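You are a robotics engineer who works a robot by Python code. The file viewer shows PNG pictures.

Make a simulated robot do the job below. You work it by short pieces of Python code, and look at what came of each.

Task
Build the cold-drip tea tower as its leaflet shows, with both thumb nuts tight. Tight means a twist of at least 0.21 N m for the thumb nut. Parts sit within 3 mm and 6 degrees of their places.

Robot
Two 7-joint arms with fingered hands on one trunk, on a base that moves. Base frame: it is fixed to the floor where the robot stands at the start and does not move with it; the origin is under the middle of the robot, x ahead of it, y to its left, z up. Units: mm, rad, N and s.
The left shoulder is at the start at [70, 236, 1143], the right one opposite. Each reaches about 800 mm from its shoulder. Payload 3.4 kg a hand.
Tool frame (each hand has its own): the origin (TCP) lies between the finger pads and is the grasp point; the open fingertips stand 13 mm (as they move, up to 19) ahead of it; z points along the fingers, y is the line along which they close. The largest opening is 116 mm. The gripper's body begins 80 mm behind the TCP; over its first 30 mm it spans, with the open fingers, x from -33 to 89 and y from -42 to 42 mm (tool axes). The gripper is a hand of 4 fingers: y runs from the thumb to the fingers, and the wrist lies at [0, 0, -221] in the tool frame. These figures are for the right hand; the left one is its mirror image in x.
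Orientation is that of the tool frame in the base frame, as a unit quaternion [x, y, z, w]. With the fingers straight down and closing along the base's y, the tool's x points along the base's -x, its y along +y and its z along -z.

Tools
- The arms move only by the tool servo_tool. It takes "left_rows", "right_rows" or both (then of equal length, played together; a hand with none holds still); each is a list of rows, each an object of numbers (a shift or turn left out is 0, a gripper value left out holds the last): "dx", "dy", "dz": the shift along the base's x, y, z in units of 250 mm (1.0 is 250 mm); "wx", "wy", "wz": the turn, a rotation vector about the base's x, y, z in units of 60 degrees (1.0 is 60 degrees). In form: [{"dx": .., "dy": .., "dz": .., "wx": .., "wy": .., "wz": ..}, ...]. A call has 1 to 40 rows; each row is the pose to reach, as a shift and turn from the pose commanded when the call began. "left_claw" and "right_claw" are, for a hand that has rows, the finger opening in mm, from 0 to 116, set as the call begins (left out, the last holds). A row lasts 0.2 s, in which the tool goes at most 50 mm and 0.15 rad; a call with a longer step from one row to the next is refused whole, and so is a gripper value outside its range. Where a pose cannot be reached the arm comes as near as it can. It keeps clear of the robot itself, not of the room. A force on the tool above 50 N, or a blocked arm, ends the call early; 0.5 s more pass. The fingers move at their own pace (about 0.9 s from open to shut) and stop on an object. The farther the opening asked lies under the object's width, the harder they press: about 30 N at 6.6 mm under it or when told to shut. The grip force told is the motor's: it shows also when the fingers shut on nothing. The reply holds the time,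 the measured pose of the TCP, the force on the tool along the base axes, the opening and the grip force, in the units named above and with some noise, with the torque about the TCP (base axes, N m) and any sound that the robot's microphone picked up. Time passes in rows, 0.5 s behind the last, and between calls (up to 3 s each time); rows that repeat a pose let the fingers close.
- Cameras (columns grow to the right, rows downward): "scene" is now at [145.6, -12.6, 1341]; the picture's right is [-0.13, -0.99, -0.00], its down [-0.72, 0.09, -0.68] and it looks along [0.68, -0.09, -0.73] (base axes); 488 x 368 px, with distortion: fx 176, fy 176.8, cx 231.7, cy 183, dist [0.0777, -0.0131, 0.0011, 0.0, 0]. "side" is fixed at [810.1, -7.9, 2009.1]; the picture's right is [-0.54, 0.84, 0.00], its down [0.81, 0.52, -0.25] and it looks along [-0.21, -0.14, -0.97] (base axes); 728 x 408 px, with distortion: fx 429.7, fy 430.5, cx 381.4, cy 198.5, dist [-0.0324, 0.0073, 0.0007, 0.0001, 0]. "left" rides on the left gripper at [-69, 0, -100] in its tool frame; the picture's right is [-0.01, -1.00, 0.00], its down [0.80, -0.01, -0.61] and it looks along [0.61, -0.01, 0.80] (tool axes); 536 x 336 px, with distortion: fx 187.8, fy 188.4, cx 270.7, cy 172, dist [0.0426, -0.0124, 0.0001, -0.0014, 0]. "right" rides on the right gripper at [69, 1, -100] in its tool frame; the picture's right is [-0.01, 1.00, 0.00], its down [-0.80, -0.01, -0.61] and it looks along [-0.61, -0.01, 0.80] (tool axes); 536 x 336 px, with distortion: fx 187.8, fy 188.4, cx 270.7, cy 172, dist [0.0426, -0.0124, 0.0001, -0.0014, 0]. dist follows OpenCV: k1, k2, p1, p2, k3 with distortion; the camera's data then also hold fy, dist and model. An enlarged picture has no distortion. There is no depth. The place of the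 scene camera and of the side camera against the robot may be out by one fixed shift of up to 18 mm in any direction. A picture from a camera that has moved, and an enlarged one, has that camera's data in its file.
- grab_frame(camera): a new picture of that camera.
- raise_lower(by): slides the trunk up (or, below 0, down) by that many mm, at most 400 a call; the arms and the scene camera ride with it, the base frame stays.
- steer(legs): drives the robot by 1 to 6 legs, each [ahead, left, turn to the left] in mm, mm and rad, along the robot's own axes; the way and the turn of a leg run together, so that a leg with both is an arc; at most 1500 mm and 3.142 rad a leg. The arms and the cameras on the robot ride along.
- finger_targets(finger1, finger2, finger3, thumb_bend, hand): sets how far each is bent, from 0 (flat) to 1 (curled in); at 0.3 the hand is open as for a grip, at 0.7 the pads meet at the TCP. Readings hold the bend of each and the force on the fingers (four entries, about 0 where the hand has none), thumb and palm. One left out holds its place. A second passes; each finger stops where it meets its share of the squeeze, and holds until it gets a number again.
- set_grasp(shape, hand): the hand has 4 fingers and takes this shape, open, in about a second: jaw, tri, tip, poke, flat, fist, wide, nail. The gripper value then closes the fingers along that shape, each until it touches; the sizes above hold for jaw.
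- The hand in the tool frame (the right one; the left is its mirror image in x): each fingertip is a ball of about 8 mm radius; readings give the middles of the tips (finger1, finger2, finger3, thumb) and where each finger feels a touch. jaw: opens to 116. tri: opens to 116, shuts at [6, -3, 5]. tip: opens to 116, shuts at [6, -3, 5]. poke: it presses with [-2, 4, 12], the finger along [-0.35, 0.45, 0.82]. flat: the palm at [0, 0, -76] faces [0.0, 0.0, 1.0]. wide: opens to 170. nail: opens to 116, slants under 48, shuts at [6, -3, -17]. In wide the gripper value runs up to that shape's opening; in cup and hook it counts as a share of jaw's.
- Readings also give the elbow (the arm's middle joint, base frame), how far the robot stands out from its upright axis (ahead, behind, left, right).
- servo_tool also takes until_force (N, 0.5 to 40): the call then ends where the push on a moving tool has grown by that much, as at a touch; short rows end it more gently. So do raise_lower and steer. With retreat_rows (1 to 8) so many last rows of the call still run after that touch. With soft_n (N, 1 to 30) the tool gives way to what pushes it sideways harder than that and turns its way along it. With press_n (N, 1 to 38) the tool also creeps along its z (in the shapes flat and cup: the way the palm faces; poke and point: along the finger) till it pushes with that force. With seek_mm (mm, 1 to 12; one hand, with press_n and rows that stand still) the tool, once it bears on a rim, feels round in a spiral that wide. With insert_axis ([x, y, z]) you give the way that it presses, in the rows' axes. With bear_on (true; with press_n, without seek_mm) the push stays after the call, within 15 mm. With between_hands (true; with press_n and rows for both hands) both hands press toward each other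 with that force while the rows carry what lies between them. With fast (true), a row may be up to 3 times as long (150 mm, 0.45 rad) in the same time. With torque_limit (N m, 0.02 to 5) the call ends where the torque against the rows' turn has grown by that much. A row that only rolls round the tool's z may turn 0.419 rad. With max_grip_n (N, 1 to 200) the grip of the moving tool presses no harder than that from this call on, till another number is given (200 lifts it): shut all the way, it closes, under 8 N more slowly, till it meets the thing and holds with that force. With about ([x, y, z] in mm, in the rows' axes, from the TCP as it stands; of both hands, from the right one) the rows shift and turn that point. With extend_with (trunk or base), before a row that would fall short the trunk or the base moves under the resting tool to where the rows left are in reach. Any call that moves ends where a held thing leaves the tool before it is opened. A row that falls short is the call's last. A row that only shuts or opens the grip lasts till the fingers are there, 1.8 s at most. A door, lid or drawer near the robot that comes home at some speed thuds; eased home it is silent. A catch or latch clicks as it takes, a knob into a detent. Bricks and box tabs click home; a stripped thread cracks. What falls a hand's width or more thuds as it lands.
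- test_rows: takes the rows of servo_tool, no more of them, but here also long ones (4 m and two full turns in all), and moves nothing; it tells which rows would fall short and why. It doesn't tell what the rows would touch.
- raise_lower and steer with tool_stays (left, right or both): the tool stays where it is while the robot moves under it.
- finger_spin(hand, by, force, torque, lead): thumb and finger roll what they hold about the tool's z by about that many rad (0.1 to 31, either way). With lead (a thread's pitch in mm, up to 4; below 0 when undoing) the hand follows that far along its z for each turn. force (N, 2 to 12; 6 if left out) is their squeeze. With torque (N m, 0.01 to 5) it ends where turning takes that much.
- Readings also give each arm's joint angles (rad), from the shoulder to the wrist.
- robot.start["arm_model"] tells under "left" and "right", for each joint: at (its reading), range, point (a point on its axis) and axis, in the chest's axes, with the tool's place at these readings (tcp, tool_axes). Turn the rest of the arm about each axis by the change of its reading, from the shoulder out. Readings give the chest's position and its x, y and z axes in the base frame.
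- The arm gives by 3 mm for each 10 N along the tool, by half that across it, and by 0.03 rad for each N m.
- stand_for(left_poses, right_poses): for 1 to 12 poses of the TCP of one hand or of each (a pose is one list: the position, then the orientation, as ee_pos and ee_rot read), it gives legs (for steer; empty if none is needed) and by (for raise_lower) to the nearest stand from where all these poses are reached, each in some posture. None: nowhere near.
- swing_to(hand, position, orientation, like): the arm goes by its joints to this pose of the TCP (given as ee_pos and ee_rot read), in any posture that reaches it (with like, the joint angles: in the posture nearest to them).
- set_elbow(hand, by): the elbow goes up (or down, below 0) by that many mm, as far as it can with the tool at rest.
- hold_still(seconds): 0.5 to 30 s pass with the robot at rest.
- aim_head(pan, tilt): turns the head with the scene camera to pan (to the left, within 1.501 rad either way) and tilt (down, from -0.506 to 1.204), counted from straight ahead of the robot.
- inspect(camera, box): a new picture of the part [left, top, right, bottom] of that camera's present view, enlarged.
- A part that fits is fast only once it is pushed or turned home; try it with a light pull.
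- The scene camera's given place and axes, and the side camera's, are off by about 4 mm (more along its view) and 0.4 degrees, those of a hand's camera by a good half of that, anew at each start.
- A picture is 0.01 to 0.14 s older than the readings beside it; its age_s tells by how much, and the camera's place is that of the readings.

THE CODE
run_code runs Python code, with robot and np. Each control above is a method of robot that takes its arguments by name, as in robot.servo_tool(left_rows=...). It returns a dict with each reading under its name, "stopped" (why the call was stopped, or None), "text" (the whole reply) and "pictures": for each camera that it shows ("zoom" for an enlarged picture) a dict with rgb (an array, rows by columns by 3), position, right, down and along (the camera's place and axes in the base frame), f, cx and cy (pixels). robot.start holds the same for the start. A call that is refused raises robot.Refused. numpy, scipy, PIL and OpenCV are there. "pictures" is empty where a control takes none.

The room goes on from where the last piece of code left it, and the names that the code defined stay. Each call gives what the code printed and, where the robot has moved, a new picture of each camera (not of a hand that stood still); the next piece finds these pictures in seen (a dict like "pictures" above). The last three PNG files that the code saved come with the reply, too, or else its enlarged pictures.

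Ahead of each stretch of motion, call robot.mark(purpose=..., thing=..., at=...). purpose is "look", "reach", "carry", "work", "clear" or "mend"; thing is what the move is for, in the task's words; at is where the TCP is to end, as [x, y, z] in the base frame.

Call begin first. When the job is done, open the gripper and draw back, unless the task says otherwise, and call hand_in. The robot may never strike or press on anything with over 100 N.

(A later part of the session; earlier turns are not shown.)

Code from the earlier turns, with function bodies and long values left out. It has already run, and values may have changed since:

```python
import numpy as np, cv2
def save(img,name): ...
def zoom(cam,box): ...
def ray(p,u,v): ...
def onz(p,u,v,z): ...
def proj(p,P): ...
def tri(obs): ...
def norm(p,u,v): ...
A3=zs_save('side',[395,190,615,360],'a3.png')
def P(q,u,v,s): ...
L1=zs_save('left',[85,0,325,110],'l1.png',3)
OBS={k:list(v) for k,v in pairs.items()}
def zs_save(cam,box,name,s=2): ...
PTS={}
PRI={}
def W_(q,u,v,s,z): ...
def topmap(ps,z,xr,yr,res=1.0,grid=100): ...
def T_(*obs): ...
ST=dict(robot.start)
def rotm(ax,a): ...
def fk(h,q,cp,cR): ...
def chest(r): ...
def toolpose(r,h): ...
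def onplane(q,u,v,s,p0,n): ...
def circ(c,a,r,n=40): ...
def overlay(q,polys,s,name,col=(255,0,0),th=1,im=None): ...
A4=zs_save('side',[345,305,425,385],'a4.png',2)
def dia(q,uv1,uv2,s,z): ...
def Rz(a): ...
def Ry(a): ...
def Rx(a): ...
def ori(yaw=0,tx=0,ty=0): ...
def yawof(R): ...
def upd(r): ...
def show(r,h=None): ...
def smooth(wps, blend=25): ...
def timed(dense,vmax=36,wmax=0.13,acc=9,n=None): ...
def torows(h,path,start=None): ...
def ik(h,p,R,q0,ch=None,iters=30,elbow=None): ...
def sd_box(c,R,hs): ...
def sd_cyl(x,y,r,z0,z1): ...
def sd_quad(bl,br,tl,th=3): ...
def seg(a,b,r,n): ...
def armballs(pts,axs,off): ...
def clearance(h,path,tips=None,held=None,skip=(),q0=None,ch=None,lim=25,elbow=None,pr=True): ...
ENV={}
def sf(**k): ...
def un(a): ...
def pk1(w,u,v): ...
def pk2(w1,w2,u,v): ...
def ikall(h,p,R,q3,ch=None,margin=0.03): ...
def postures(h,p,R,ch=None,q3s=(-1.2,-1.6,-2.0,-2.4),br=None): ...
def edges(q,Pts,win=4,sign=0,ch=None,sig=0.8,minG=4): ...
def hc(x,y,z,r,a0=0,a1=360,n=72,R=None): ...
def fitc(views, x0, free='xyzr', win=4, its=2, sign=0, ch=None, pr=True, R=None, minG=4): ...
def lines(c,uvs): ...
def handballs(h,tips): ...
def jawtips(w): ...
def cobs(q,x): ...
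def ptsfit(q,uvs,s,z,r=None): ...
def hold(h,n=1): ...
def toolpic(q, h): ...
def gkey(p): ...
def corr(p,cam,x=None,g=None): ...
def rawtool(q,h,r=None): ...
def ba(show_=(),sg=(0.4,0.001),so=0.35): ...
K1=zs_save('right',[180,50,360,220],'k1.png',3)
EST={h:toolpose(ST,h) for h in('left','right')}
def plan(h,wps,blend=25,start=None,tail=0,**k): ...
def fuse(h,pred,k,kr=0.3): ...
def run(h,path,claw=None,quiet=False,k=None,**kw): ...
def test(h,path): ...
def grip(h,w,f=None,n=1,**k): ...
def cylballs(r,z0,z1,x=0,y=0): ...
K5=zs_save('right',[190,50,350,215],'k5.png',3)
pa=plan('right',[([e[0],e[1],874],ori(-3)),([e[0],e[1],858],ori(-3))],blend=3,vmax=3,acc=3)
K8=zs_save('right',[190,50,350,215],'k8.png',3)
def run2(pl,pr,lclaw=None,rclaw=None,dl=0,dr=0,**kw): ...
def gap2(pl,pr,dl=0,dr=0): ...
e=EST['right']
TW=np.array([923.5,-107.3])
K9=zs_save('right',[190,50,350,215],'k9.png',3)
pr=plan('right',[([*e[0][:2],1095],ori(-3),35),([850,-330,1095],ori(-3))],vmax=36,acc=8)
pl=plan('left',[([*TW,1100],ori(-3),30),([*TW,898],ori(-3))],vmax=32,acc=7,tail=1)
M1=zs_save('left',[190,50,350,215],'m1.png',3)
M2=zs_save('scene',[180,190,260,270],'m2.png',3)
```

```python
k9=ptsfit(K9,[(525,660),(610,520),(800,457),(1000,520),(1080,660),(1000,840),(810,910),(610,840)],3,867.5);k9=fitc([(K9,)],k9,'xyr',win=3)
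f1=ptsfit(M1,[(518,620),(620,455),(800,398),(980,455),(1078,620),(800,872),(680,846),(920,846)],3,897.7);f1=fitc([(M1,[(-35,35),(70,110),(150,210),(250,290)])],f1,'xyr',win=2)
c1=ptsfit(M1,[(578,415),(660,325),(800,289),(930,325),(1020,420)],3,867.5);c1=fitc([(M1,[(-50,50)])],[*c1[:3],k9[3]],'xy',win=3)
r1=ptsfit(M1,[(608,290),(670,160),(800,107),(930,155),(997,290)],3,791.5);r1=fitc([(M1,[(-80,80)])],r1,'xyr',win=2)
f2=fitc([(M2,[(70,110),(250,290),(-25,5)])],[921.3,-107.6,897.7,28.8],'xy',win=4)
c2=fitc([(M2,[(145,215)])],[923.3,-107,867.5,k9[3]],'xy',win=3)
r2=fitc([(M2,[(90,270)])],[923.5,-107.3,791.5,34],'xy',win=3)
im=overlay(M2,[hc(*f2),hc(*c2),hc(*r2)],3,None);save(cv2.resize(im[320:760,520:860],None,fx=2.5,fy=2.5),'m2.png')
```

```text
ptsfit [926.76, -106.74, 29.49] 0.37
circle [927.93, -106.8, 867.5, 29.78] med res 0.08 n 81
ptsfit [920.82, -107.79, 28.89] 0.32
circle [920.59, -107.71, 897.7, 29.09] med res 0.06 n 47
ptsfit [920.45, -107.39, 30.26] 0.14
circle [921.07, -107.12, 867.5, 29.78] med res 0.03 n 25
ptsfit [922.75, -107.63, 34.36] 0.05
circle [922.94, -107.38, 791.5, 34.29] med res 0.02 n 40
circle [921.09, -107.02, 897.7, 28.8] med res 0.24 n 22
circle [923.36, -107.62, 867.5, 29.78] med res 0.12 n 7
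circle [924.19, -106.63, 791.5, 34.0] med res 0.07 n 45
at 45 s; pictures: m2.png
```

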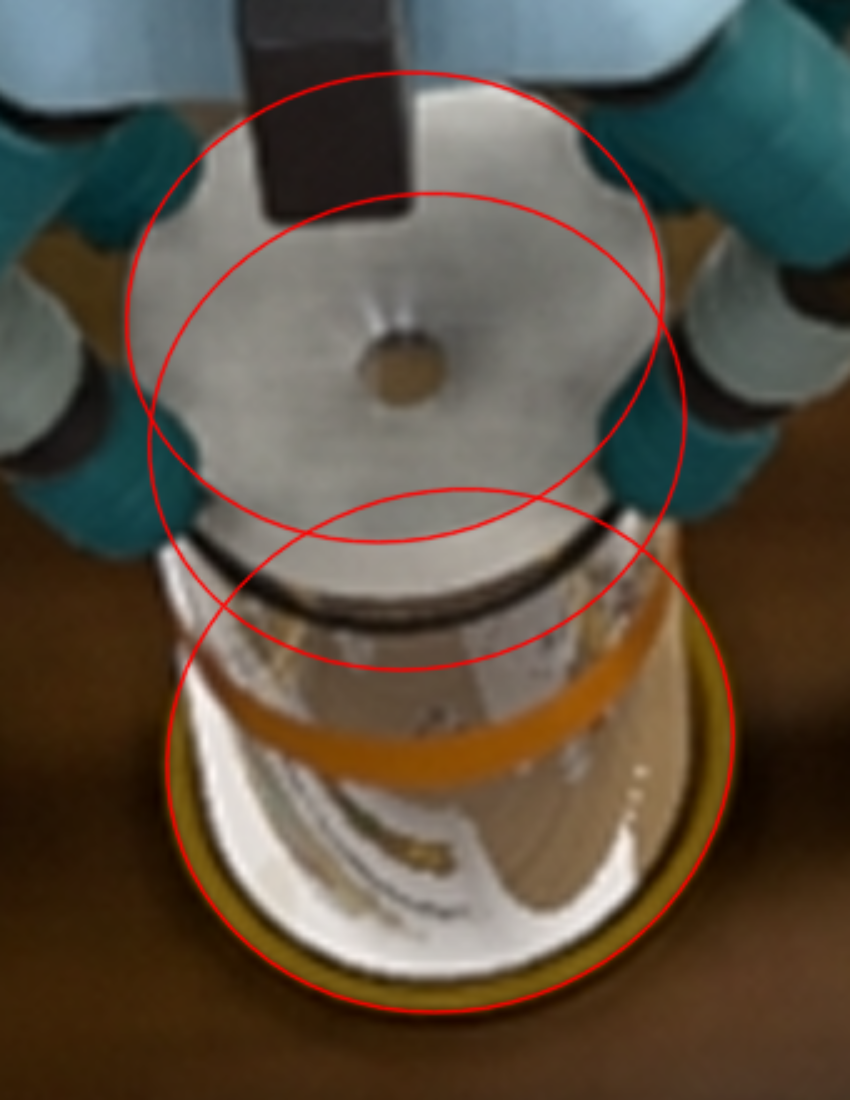

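```python
c2=ptsfit(M2,[(600,543),(640,566),(680,573),(730,563),(770,532)],3,871)
oc=[cobs(K9,k9),cobs(M1,ptsfit(M1,[(578,415),(660,325),(800,289),(930,325),(1020,420)],3,871,28.8)),cobs(M2,ptsfit(M2,[(600,543),(640,566),(680,573),(730,563),(770,532)],3,871,28.8))]
print(T_(*oc))
c=fitc([(K9,),(M1,[(-50,50)]),(M2,[(145,215)])],[924.3,-107,871,28.8],'xyzr',win=3)
c1=fitc([(M1,[(-50,50)])],c,'xy',win=3)
fitc([(K9,)],c,'xyr',win=3)
K1r=fitc([(K1,)],[927.5,-338.8,844.6,28.6],'xyr',win=3)
```

```text
ptsfit [926.59, -107.65, 30.61] 0.28
ptsfit [923.06, -107.56, 20.0] 0.28
ptsfit [924.47, -107.52, 20.0] 0.61
(array([ 923.9, -107.2,  872.5]), [0.8, 0.4, 0.4])
circle [924.62, -106.65, 871.57, 28.77] med res 0.20 n 96
circle [924.42, -105.95, 871.57, 28.77] med res 0.18 n 12
circle [924.91, -106.55, 871.57, 28.58] med res 0.09 n 85
circle [927.86, -338.72, 844.6, 28.68] med res 0.11 n 85
at 45 s; pictures: none, as the robot has not moved
```

```python
PRI['carafe in hand']=(np.array([0,0.2,-5.5]),np.array([0.3,0.3,3.0]))
k9=fitc([(K9,)],c,'xyr',win=3)
OBS['carafe set']=[cobs(K9,k9),cobs(M1,ptsfit(M1,[(578,415),(660,325),(800,289),(930,325),(1020,420)],3,871.5,28.7)),cobs(M2,ptsfit(M2,[(600,543),(640,566),(680,573),(730,563),(770,532)],3,871.5,28.7))]
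rg=[923.5,-107.3,791.5,34.05]
OBS['ring']=[cobs(A4,fitc([(A4,)],rg,'xy',win=2)),cobs(K5,fitc([(K5,[(95,265)])],[923.9,-108.8,791.5,34.05],'xy',win=2)),cobs(K8,fitc([(K8,[(95,265)])],[923.9,-107.8,791.5,34.05],'xy',win=3)),cobs(M1,fitc([(M1,[(-80,80)])],r1[:3].tolist()+[34.05],'xy',win=2)),cobs(M2,r2)]
ba(['carafe in hand','carafe set','ring','postR top','postL top','postR sh1','postL sh1','postL sh2','nutR','carafe rim','footT','footB','funnel in hand'])
c1=ptsfit(M1,[(578,415),(660,325),(800,289),(930,325),(1020,420)],3,PTS['carafe set'][2],28.7)
f1=fitc([(M1,[(-35,35),(70,110),(150,210),(250,290)])],[920.6,-107.7,898,28.8],'xyz',win=3)
```

```text
circle [924.91, -106.55, 871.57, 28.58] med res 0.09 n 85
ptsfit [923.3, -107.57, 20.0] 0.27
ptsfit [924.08, -107.53, 20.0] 0.63
circle [923.52, -107.24, 791.5, 34.05] med res 0.03 n 90
circle [923.88, -108.86, 791.5, 34.05] med res 0.03 n 42
circle [923.8, -108.11, 791.5, 34.05] med res 0.03 n 42
circle [923.24, -107.38, 791.5, 34.05] med res 0.08 n 40
postR top [ 920.6 -175.6 1041. ] [0.3 0.3 0. ]
postL top [ 927.1  -40.2 1041.5] [0.1 0.6 0.6 0.2]
postR sh1 [ 919.6 -175.3  900.8] [0.1 0.5 0.7]
blue rim [ 791.5 -166.9  856.2] [0.4 0.5 1.8]
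dark c1 [453.  315.  786.5] [1.6 0.3 0.6 0.2]
funnel in hand [0.1 0.4 0.5] [0.1]
postL sh1 [927.1 -39.4 902. ] [0.1 0.2 0.1]
postL sh2 [ 928.   -39.7 1016. ] [0.3 0.3 0.4]
ring [ 923.6 -107.5  792.9] [0.2 0.4 0.2 0.1 0.4]
nutR [ 918.6 -438.2  774.1] [0.  0.  0.1 0.1]
carafe rim [ 927.6 -338.9  844.9] [1.4 0.2 0.3]
footB [793.9 -85.9 765.3] [0.7 0.3 0.3]
footT [ 861.5 -245.2  764.5] [0.8 0.4 0.  0.1]
base FL [874.6 -10.8 786.6] [0.4 1.9 0.9 0.6]
carafe in hand [ 0.   0.3 -4.2] [0.1]
carafe set [ 923.8 -107.6  872.7] [0.4 0.  0.4]
{'side': ([-7.5, 7.5, -5.8], [0.04, 0.06, 0.32]), 'scene': ([-3.7, -11.2, -1.3], [-0.04, -0.33, -0.06]), 'left': ([3.0, 2.1, 3.2], [0.21, 0.04, -0.14]), 'right': ([0.5, 0.7, -3.6], [0.09, -0.22, 0.19])}
ptsfit [923.58, -107.65, 20.0] 0.19
circle [921.34, -107.8, 898.96, 28.8] med res 0.06 n 47
at 45 s; pictures: none, as the robot has not moved
```

```python
e=EST['left'][0]+[2.0,0.1,0]
pa=plan('left',[([e[0],e[1],893],ori(-3)),([e[0],e[1],877],ori(-3))],blend=2,vmax=2.2,acc=3)
print(len(pa))
r=run('left',pa,until_force=2.5)
M4=zs_save('left',[190,50,350,215],'m4.png',3)
M5=zs_save('right',[345,75,445,165],'m5.png',3)
```

```text
10
t 47.5 stopped: stopped in row 9 (left hand): the force on the tool changed by as much as was asked; the commanded pose now lies on the row's line, as far along as the tool got
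left [ 925.7 -107.5  884.3] yaw -3.2 zaxis [0.002, 0.002, -1.0] F [0.0, 0.0, -1.1] T [-0.02, 0.0, 0.01] w 41.3 gf 11.7 jaw
   tips [[-18.8, 28.2, 4.3], [18.7, 28.5, 3.7], [18.8, -27.7, 4.0], [-19.2, -28.1, 4.1]] ff [10.9, 13.5, 11.3, 0.1, 13.5, 0.0] bend [0.56, 0.56, 0.56, 0.56]
   q [1.283, 0.086, -1.731, 1.023, -1.733, 1.264, -0.632] elbow [737.7, 115.2, 1199.8]
  > left joints allow a turn about the tool's z of: [2.269, -3.665]
  > stopped in row 9 (left hand): the force on the tool changed by as much as was asked; the commanded pose now lies on the row's line, as far along as the tool got
  chest [409.5, -112.2, 1285.7] base [405.6, -106.4, -0.008]
  est [ 925.7 -107.5  884.3]
at 48 s; pictures: scene, left, side, m4.png, m5.png
```

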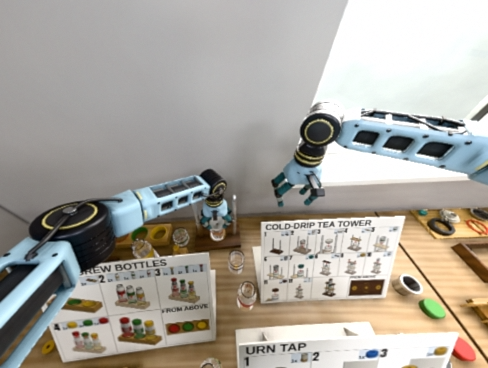

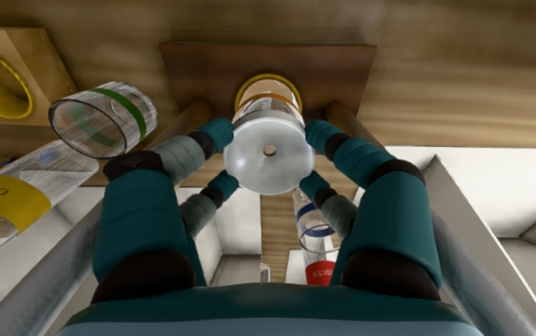

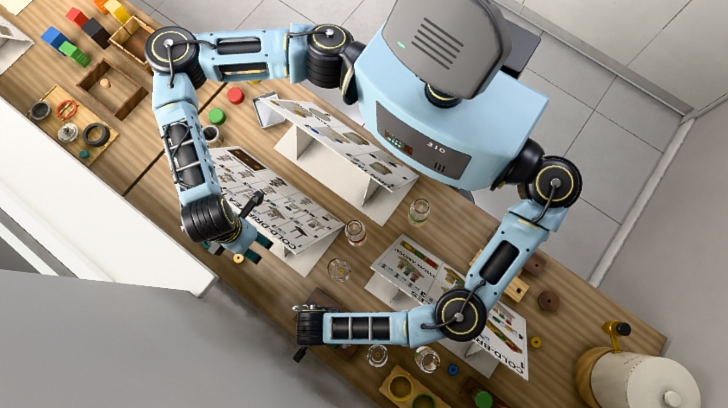

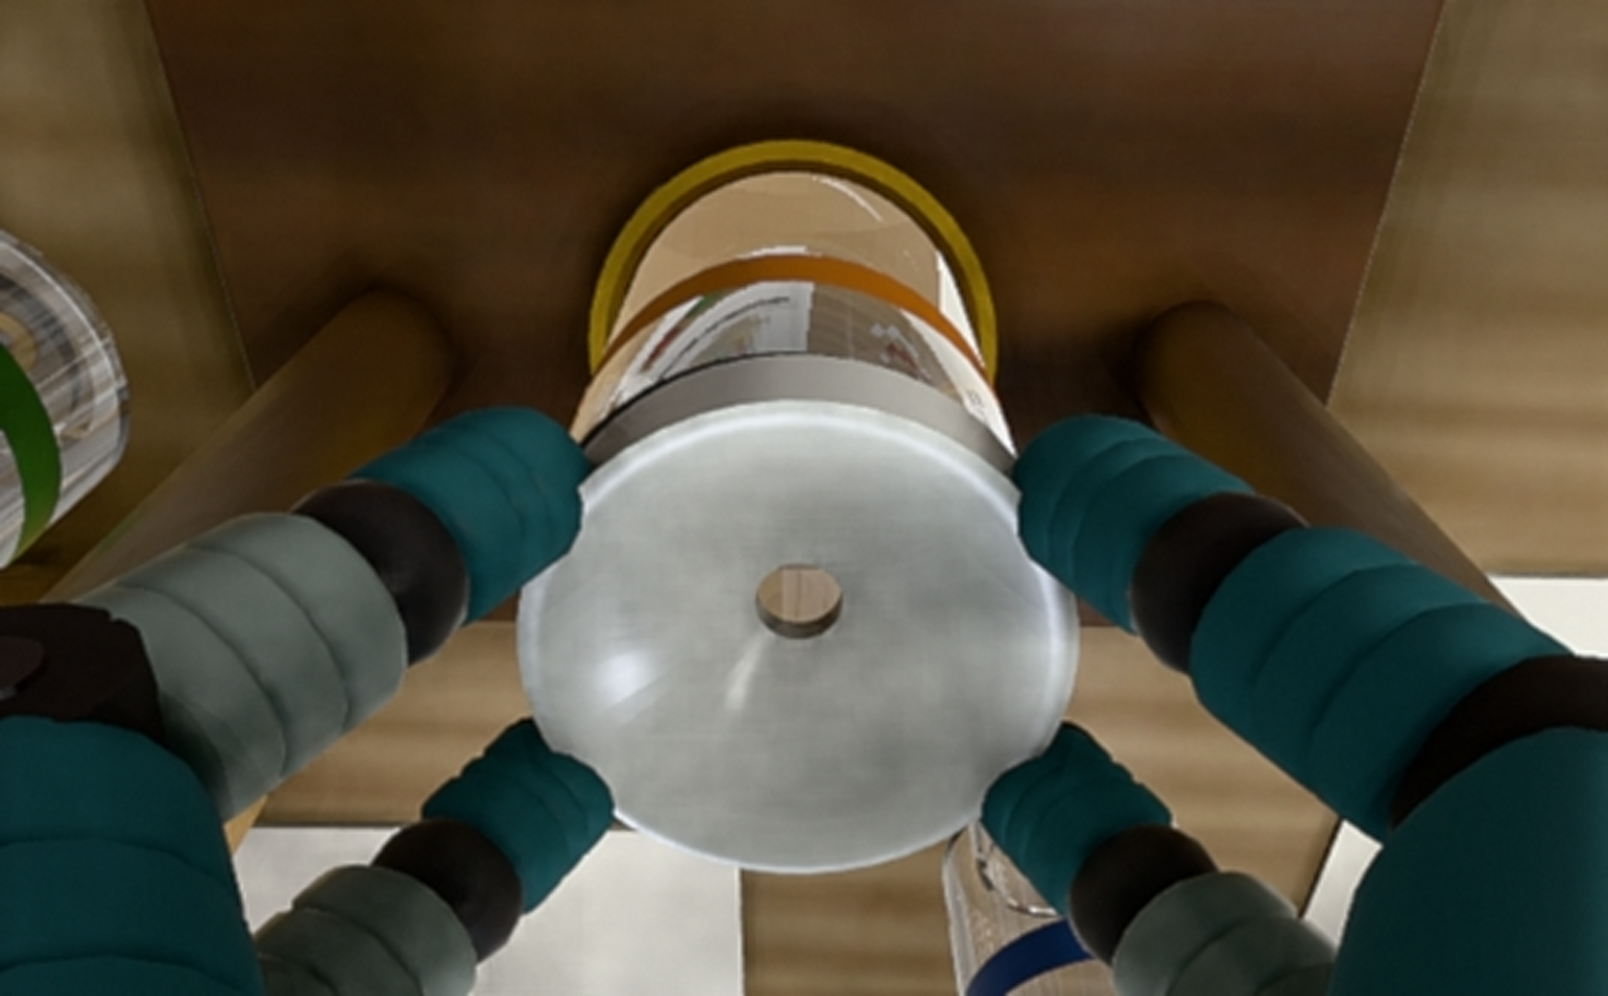

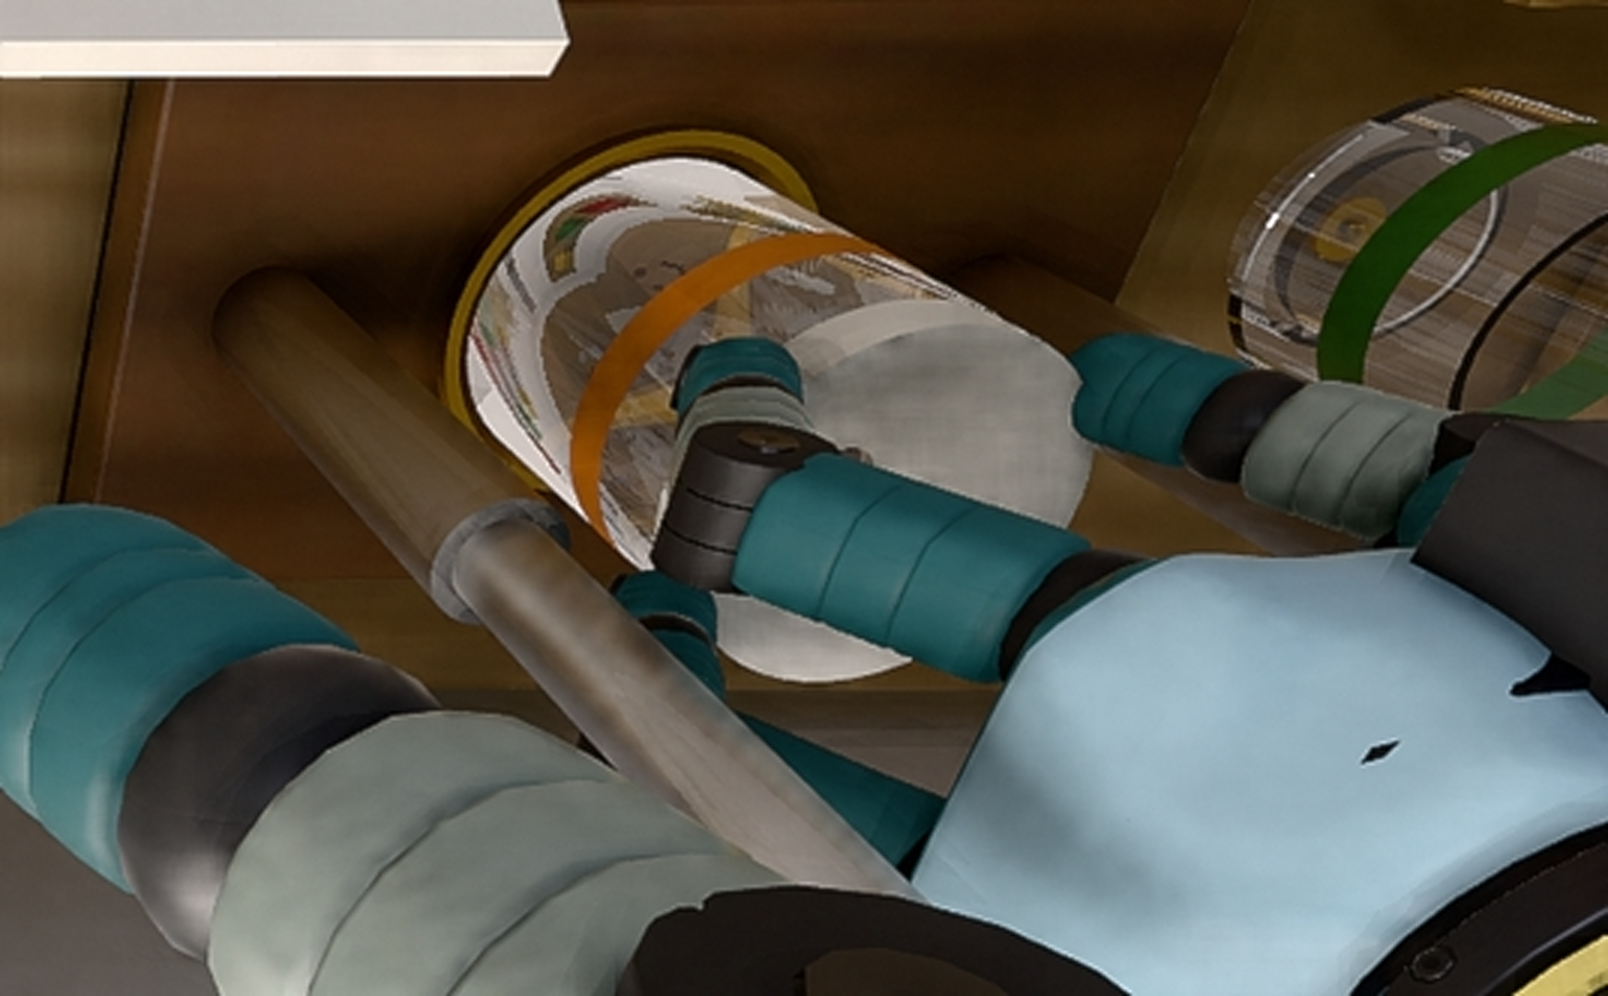

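```python
robot.mark(purpose='clear',thing='white funnel',at=[924,-107,1080])
e=EST['left']
r=run('left',[(e[0]+[-0.5,0.2,-0.6],e[1])]*2,claw=56)
ENV['carafe']=sd_cyl(*TW,29,787,885)
lc=(PTS['light holeR']+PTS['light holeL'])/2;dv=PTS['light holeL']-PTS['light holeR'];la=np.degrees(np.arctan2(-dv[0],dv[1]));print(lc,la,np.linalg.norm(dv))
dc=(PTS['dark holeR']+PTS['dark holeL'])/2;dv=PTS['dark holeL']-PTS['dark holeR'];da=np.degrees(np.arctan2(-dv[0],dv[1]));print(dc,da,np.linalg.norm(dv))
ENV['light']=sd_box([*lc[:2],780.5],Rz(la),[28,85,5.7]);ENV['dark']=sd_box([*dc[:2],780.5],Rz(da),[28,85,5.7])
for sg in (1,-1):
    R=ori(la+sg*90);g=lc+Rz(la)@[-25,0,0]
    pl=plan('left',[([*TW,1085],ori(-3),30),([700,150,1085],ori(sg*50),60),([g[0],g[1],1000],R,50),([g[0],g[1],786],R)])
    print(sg,test('left',pl));Q,_=clearance('left',pl);print(np.round(np.array(Q)[::4],2).tolist())
```

```text
t 48.9 stopped: None
left [ 923.7 -108.5  884.3] yaw -3.2 zaxis [0.002, 0.002, -1.0] F [0.9, -0.3, -0.4] T [-0.01, -0.03, 0.0] w 56.2 gf 0.0 jaw
   tips [[-19.1, 36.2, 3.7], [18.9, 37.0, 3.9], [19.8, -35.8, 4.5], [-20.0, -36.1, 2.9]] ff [0.0, 0.0, 0.1, 0.0, 0.1, 0.0] bend [0.51, 0.5, 0.51, 0.5]
   q [1.281, 0.082, -1.731, 1.019, -1.735, 1.264, -0.632] elbow [735.8, 119.1, 1204.4]
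  > left joints allow a turn about the tool's z of: [2.269, -3.665]
  chest [409.2, -112.2, 1285.7] base [405.6, -106.4, -0.008]
  est [ 924.5 -107.9  884. ]
[561.  218.4 785.9] -6.34888194676866 136.36322317077648
[471.5 228.4 786.1] -6.414109056572838 136.16923871287898
1 left hand would fall short: row 17, 18, 19, 20, 21, 22, 23, 24, 25, 26, 27, 28, 29, 30 (row 17: joint 4 at its end (1 is at the shoulder); short by 26.0 mm and 0.07 rad; another posture of the arm reaches the last pose; with extend_with the robot looks for a place from which the rows are in reach)
rows 30 ik err 212.9 q end [1.19, 1.53, -2.57, 2.25, -2.85, 0.72, 1.28] elbow [ 496.   396.5 1253.7]
   [(-13.0, 'fingers', 'light', 29), (-8.2, 'fingers', 'dark', 29), (3.5, 'fingers', 'carafe', 0), (6.6, 'fingers', 'postL', 0), (6.7, 'fingers', 'postR', 0), (8.7, 'fingers', 'table', 29), (18.5, 'palm', 'postR', 0), (19.9, 'palm', 'postL', 2), (20.3, 'cam', 'wall', 0)]
[[1.29, 0.09, -1.73, 1.02, -1.73, 1.27, -0.64], [1.47, 0.17, -1.64, 1.22, -1.64, 1.46, -0.57], [1.6, 0.43, -1.55, 1.6, -1.54, 1.61, -0.27], [1.6, 0.93, -1.53, 2.17, -1.52, 1.61, 0.18], [1.59, 1.55, -1.53, 2.51, -1.52, 1.6, 0.37], [1.34, 2.57, -1.73, 2.51, -1.81, 1.34, 0.15], [1.12, 2.14, -2.24, 2.51, -2.5, 0.92, 0.66], [1.2, 1.57, -2.57, 2.28, -2.83, 0.73, 1.23]]
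-1 left hand would fall short: row 17, 18, 19, 20, 21, 22, 23, 24, 25, 26, 27, 28, 29, 30 (row 17: joint 4 at its end (1 is at the shoulder); short by 36.0 mm and 0.122 rad; another posture of the arm reaches the last pose; with extend_with the robot looks for a place from which the rows are in reach)
rows 30 ik err 215.7 q end [1.19, 1.53, -2.57, 2.25, -2.85, 0.72, -1.86] elbow [ 496.1  396.5 1253.6]
   [(-12.4, 'fingers', 'light', 29), (-7.3, 'fingers', 'dark', 29), (3.5, 'fingers', 'carafe', 0), (6.6, 'fingers', 'postL', 0), (6.7, 'fingers', 'postR', 0), (8.7, 'fingers', 'table', 29), (18.5, 'palm', 'postR', 0), (19.8, 'palm', 'postL', 2), (20.3, 'cam', 'wall', 0)]
[[1.29, 0.09, -1.73, 1.02, -1.73, 1.27, -0.64], [1.47, 0.17, -1.63, 1.22, -1.64, 1.46, -0.57], [1.6, 0.45, -1.54, 1.63, -1.54, 1.61, -0.6], [1.59, 0.96, -1.52, 2.2, -1.52, 1.62, -0.89], [1.57, 1.6, -1.52, 2.51, -1.53, 1.6, -1.51], [1.33, 2.57, -1.71, 2.51, -1.8, 1.33, -2.62], [1.07, 2.14, -2.19, 2.51, -2.49, 0.91, -2.47], [1.2, 1.57, -2.57, 2.28, -2.83, 0.73, -1.91]]
at 49 s; pictures: scene, left, side
```

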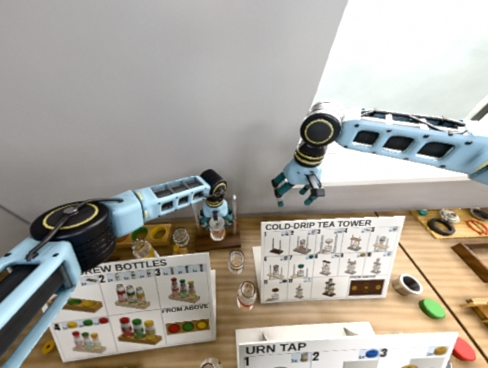

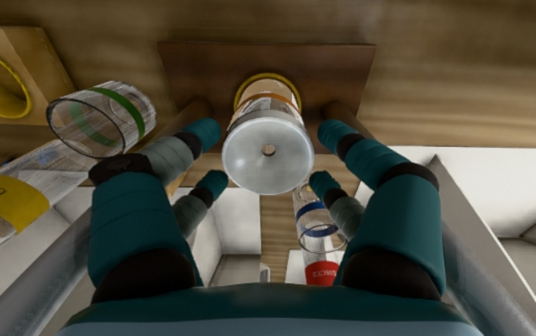

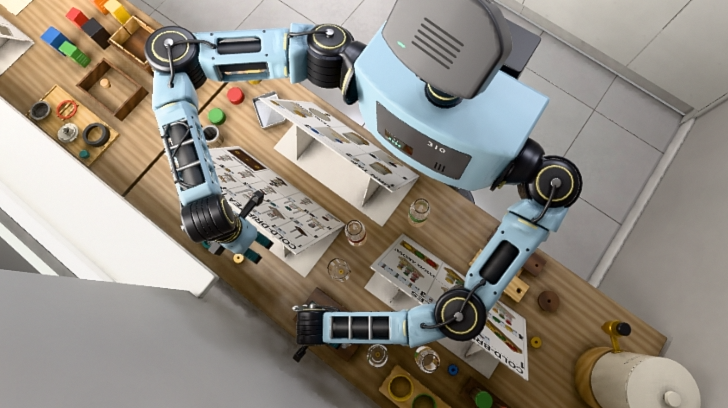

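```python
cp,cR=chest(ST)
pr=plan('right',[([700,-730,1090],ori(-3),60),([668,-716,860],ori(0)),([668,-716,820],ori(0)),([690,-730,1100],ori(0),60),([*TW,1120],ori(-3))])
print(len(pr));Q,_=clearance('right',pr);print(np.round(np.array(Q)[::4],2).tolist());print(test('right',pr[:40]))
for sg in (1,-1):
  for back in (200,):
    R=ori(la+sg*90);g=lc+Rz(la)@[-25,0,0]
    pl=plan('left',[([*TW,1085],ori(-3),30),([g[0]+back,g[1],1085],R)])
    print(sg,test('left',pl));Q,_=clearance('left',pl)
    ch=(cp-[back,0,0],cR)
    p2=plan('left',[([g[0],g[1],830],R)],start=(np.array([g[0],g[1],1085]),R))
    Q,_=clearance('left',p2,q0=Q[-1],ch=ch)
```

```text
48
rows 48 ik err 0.0 q end [1.79, 0.11, -1.71, 1.17, 1.81, -1.55, -0.49] elbow [ 743.7 -353.4 1340.9]
   [(9.9, 'fingers', 'leafT', 20), (11.8, 'fingers', 'basket', 20)]
[[1.83, 0.99, -1.78, 1.94, 1.71, -1.53, -0.59], [1.87, 1.35, -1.8, 2.05, 1.66, -1.6, -0.82], [1.9, 1.72, -1.78, 1.99, 1.57, -1.7, -1.25], [1.91, 1.88, -1.75, 1.69, 1.49, -1.72, -1.71], [1.82, 1.92, -2.07, 1.62, 1.47, -1.32, -1.83], [1.81, 1.73, -2.48, 1.45, 1.62, -0.89, -1.87], [1.86, 1.95, -1.98, 1.64, 1.45, -1.44, -1.86], [1.92, 1.9, -1.71, 1.78, 1.5, -1.78, -1.69], [1.93, 1.7, -1.76, 2.05, 1.6, -1.73, -1.21], [1.9, 1.29, -1.78, 2.08, 1.7, -1.62, -0.78], [1.86, 0.8, -1.75, 1.85, 1.77, -1.54, -0.51], [1.81, 0.3, -1.72, 1.4, 1.81, -1.53, -0.45]]
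every row is in reach
1 every row is in reach
rows 21 ik err 0.0 q end [1.61, 1.64, -1.53, 2.35, -1.52, 1.63, 0.61] elbow [ 488.9  398.8 1287.4]
   [(3.5, 'fingers', 'carafe', 0), (6.6, 'fingers', 'postL', 0), (6.7, 'fingers', 'postR', 0), (18.5, 'palm', 'postR', 0), (19.9, 'palm', 'postL', 2), (20.3, 'cam', 'wall', 0)]
rows 11 ik err 0.0 q end [1.18, 1.33, -1.95, 2.0, -2.04, 0.94, 0.74] elbow [ 360.2  382.6 1241.1]
   []
-1 every row is in reach
rows 22 ik err 0.0 q end [1.59, 1.64, -1.51, 2.35, -1.52, 1.63, -2.53] elbow [ 489.   398.8 1287.9]
   [(3.5, 'fingers', 'carafe', 0), (6.6, 'fingers', 'postL', 0), (6.7, 'fingers', 'postR', 0), (18.5, 'palm', 'postR', 0), (19.9, 'palm', 'postL', 2), (20.3, 'cam', 'wall', 0)]
rows 11 ik err 0.0 q end [1.15, 1.33, -1.93, 2.0, -2.05, 0.94, -2.41] elbow [ 359.2  382.7 1240. ]
   []
at 49 s; pictures: scene, side
```

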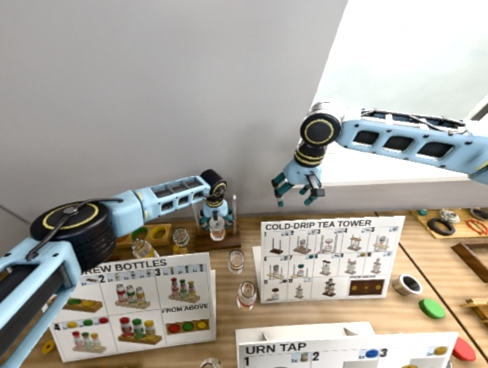

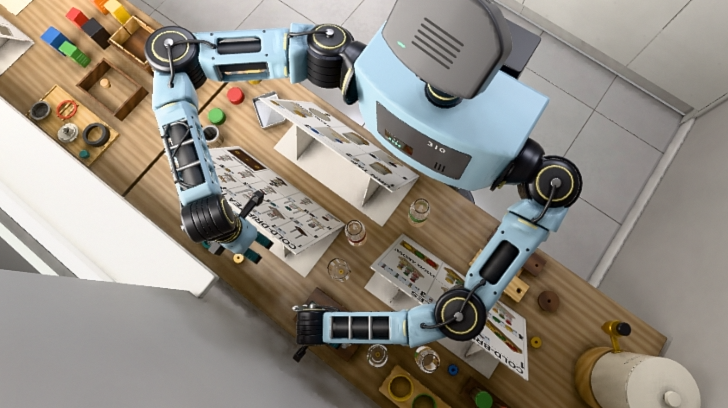

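```python
OFF=25.
RS=ori(la+90);gS=lc+Rz(la)@[-OFF,0,0]
robot.mark(purpose='reach',thing='light shelf',at=[gS[0],gS[1],786])
pl=plan('left',[([*EST['left'][0][:2],1085],ori(-3),30),([gS[0]+230,gS[1],1085],RS)],acc=7)
r=run('left',pl)
N0=zs_save('side',[280,285,400,360],'n0.png',2)
N0b=zs_save('scene',[185,190,255,260],'n0b.png',3)
```

```text
t 54.4 stopped: None
left [ 766.   222.2 1084.9] yaw 83.7 zaxis [0.002, 0.004, -1.0] F [0.0, 0.3, 0.1] T [0.01, -0.04, 0.0] w 56.2 gf 0.0 jaw
   tips [[-19.1, 36.2, 3.7], [19.5, 37.0, 4.7], [19.8, -35.8, 4.5], [-20.0, -36.1, 2.9]] ff [0.0, 0.0, 0.0, 0.0, 0.0, 0.1] bend [0.51, 0.5, 0.51, 0.5]
   q [1.552, 1.541, -1.475, 2.246, -1.527, 1.632, 0.606] elbow [519.8, 399.2, 1287.0]
  > left joints allow a turn about the tool's z of: [3.491, -2.269]
  chest [407.5, -108.4, 1285.9] base [405.6, -106.4, -0.008]
  est [ 766.1  221.4 1085. ]
at 54 s; pictures: scene, left, side, n0.png, n0b.png
```

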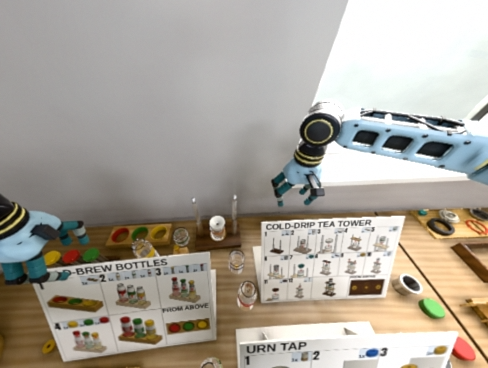

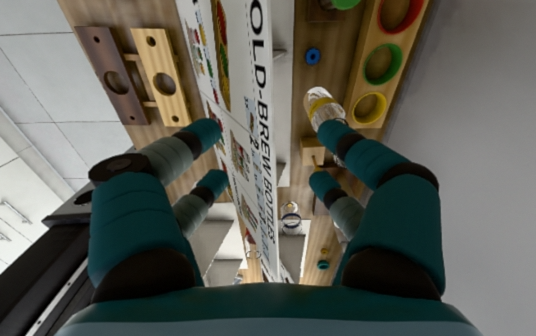

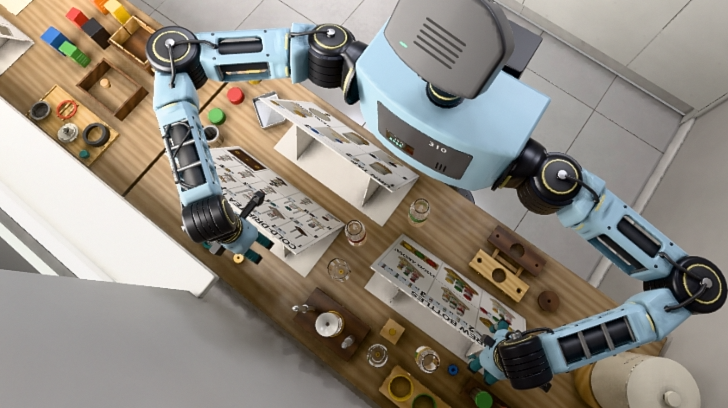

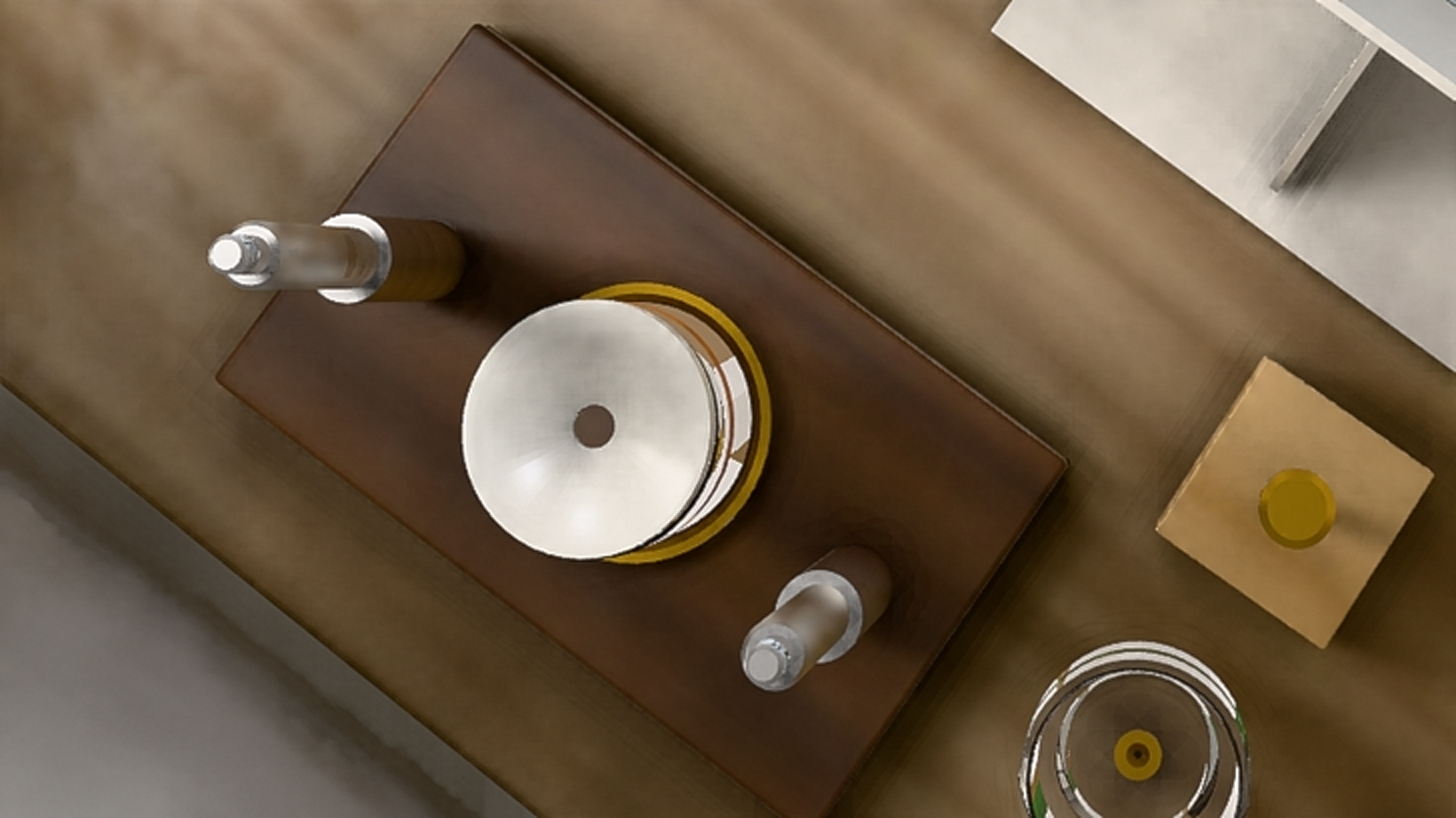

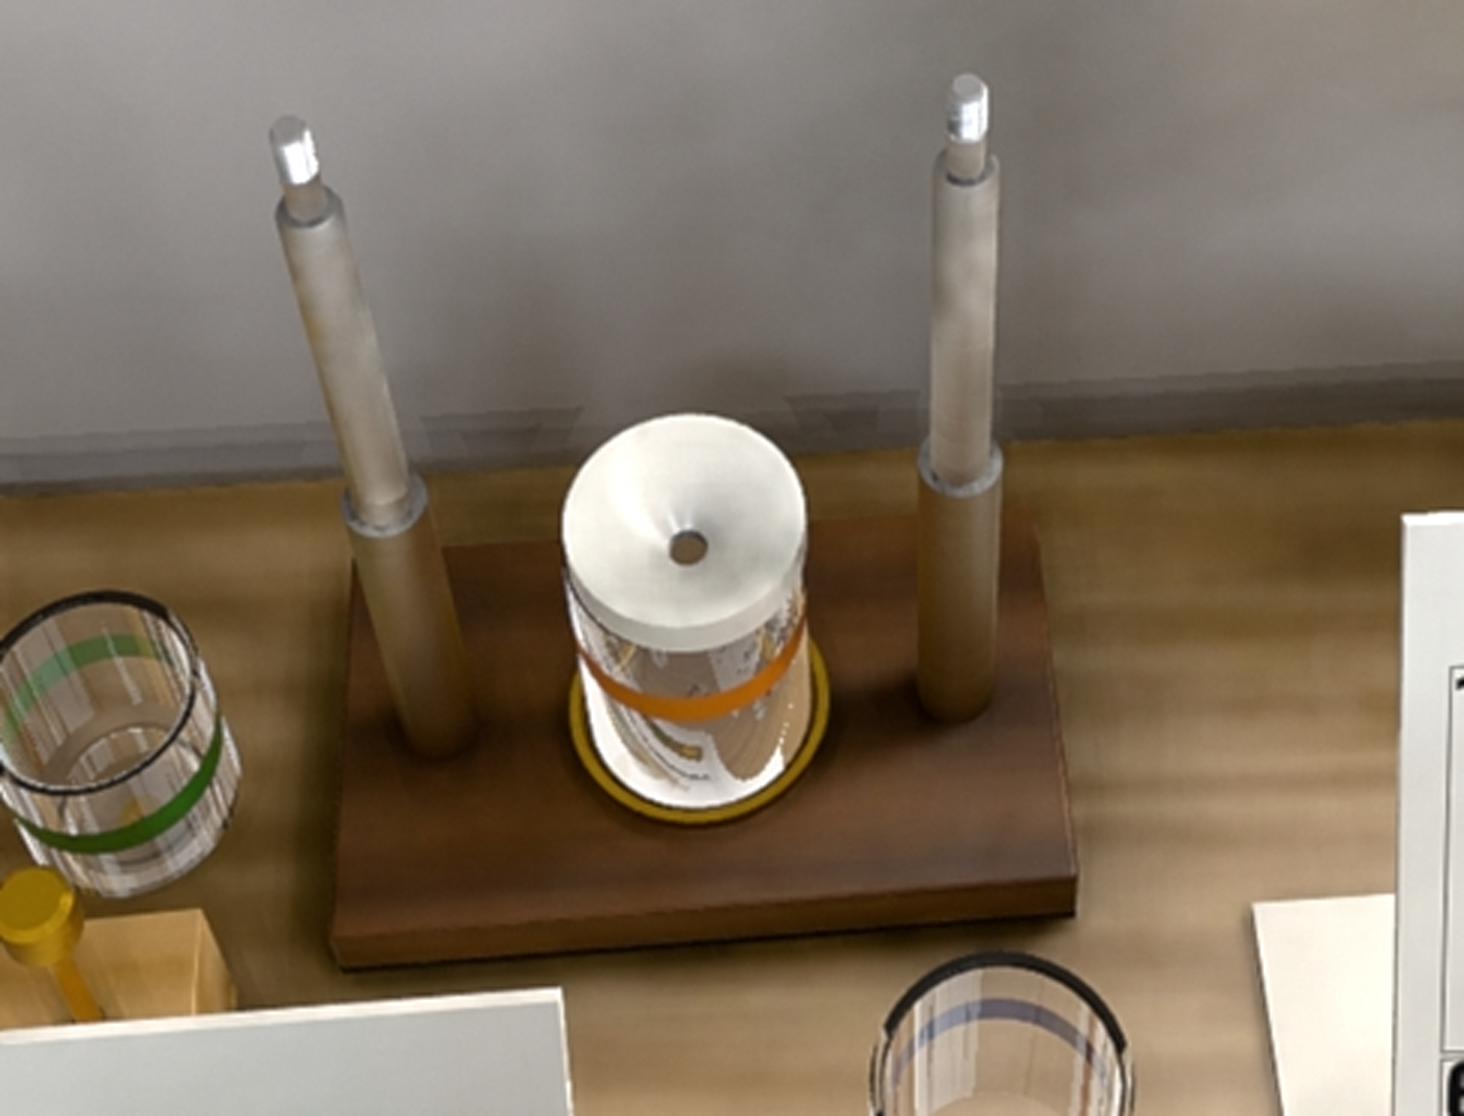

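```python
fitc([(N0,[(-180,100)]),(N0b,[(-100,100)])],[923.8,-107.8,884.5,28.8],'xyzr',win=3)
print('upper R',dia(N0,(250,222),(250,290),2,1016),'lower',dia(N0,(350,214),(350,303),2,901),'tip',dia(N0,(228,237),(228,273),2,1041),dia(N0,(228,233),(228,277),2,1039))
print('upper L',dia(N0,(741,656),(805,656),2,1016),'lower',dia(N0,(776,617),(863,617),2,901))
print(fitc([(A3,)],[*PTS['light holeR'],7.7],'xyr',win=2),fitc([(L1,)],[*PTS['light holeR'],7.7],'xyr',win=2))
r=upd(robot.steer(legs=[[-230,0,0]]));show(r)
for h in EST: EST[h]=toolpose(ST,h)
```

```text
circle [923.15, -108.81, 885.05, 29.12] med res 0.09 n 120
upper R (13.7, array([ 920.6, -175.8, 1016. ])) lower (20.0, array([ 920. , -175.1,  901. ])) tip (7.1, array([ 920.3, -175.5, 1041. ])) (8.7, array([ 920.5, -175.8, 1039. ]))
upper L (13.0, array([ 927.9,  -40.1, 1016. ])) lower (19.8, array([927.5, -39.4, 901. ]))
circle [553.32, 150.78, 785.86, 7.32] med res 0.07 n 90
circle [553.05, 150.67, 785.86, 7.3] med res 0.05 n 90
[553.3 150.8 785.9   7.3] [553.  150.7 785.9   7.3]
t 56.9 stopped: None
left [ 538.9  224.2 1085.4] yaw 83.8 zaxis [-0.001, 0.001, -1.0] F [0.5, -0.3, 0.3] T [0.04, -0.01, 0.03] w 56.2 gf 0.0 jaw
   tips [[-19.1, 36.2, 3.7], [19.5, 37.0, 4.7], [19.8, -35.8, 4.5], [-20.0, -36.1, 2.9]] ff [0.0, 0.0, 0.0, 0.0, 0.1, 0.0] bend [0.51, 0.5, 0.51, 0.5]
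   q [1.552, 1.539, -1.475, 2.246, -1.527, 1.63, 0.604] elbow [286.7, 397.9, 1286.1]
right [ 622.9 -326.4 1095.7] yaw -3.2 zaxis [-0.006, 0.002, -1.0] F [0.3, -1.4, 0.4] T [0.0, 0.03, -0.02] w 56.2 gf 0.0 jaw
   tips [[19.1, 35.9, 4.6], [-19.0, 36.2, 5.2], [-19.3, -35.6, 4.2], [18.6, -35.5, 3.7]] ff [0.0, 0.0, 0.1, 0.0, 0.0, 0.0] bend [0.51, 0.51, 0.51, 0.5]
   q [1.833, 0.965, -1.775, 1.93, 1.716, -1.531, -0.574] elbow [415.0, -555.6, 1324.2]
  chest [181.1, -107.3, 1285.8] base [177.0, -109.3, -0.007]
at 57 s; pictures: scene, right, left, side
```

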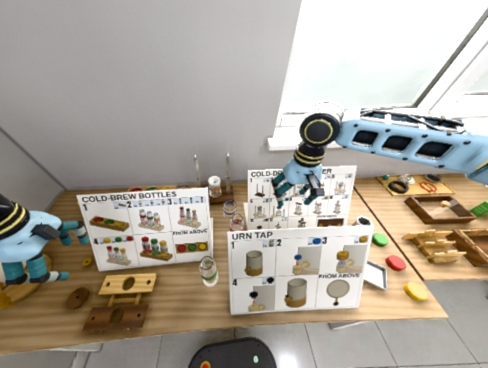

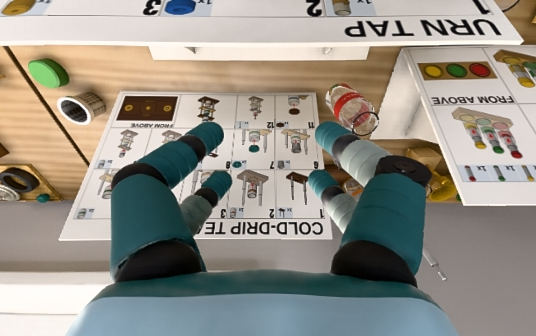

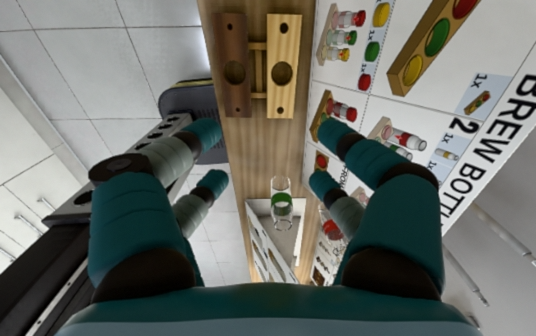

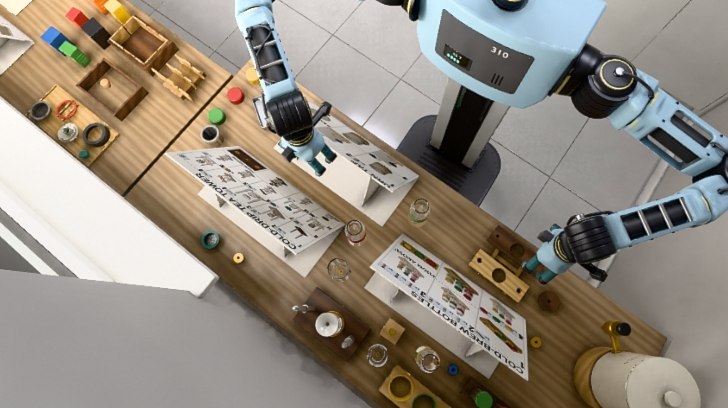

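```python
N1=zs_save('left',[200,0,330,130],'n1.png',3)
r=upd(robot.finger_targets(finger1=0.645,finger2=0.645,finger3=0.3,thumb_bend=0.3,hand='left'));show(r,'left')
pl=plan('left',[([gS[0],gS[1],1000],RS),([gS[0],gS[1],812],RS)],acc=7,tail=1)
clearance('left',pl)
r=run('left',pl)
N2=zs_save('left',[150,0,420,230],'n2.png',3)
N3=zs_save('scene',[70,250,170,345],'n3.png',3)
```

```text
t 58.2 stopped: None
left [ 537.5  224.9 1085.1] yaw 83.8 zaxis [0.001, 0.001, -1.0] F [-0.1, -0.8, -0.3] T [-0.01, -0.03, -0.01] w 62.2 gf 0.2 fingers
   tips [[-19.5, 19.7, 4.2], [19.0, 19.5, 5.2], [19.2, -46.8, 5.9], [-19.0, -57.6, 5.5]] ff [0.0, 0.1, 0.0, 0.0, 0.0, 0.0] bend [0.62, 0.62, 0.43, 0.33]
   q [1.552, 1.539, -1.475, 2.246, -1.527, 1.63, 0.604] elbow [286.7, 397.9, 1286.1]
  chest [181.1, -108.5, 1285.8] base [177.0, -109.2, -0.007]
rows 14 ik err 0.0 q end [1.09, 1.22, -1.86, 1.85, -2.0, 0.94, 0.7] elbow [ 353.4  374.7 1223.3]
   [(11.6, 'fingers', 'light', 12), (18.8, 'fingers', 'dark', 13)]
t 61.4 stopped: None
left [534.8 220.9 811.3] yaw 83.8 zaxis [-0.001, 0.001, -1.0] F [-0.3, -0.4, -0.1] T [-0.01, -0.01, -0.01] w 68.0 gf 0.1 fingers
   tips [[-18.9, 16.9, 5.3], [18.5, 17.5, 4.3], [19.8, -65.9, 4.6], [-19.6, -66.4, 4.4]] ff [0.0, 0.1, 0.1, 0.1, 0.0, 0.0] bend [0.64, 0.64, 0.3, 0.25]
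   q [1.063, 1.225, -1.827, 1.861, -2.019, 0.941, 0.707] elbow [350.5, 371.4, 1224.5]
  > left joints allow a turn about the tool's z of: [3.84, -2.269]
  chest [178.8, -108.7, 1287.4] base [177.0, -109.2, -0.007]
  est [535.5 221.1 811.6]
at 61 s; pictures: scene, left, side, n1.png, n2.png, n3.png
```

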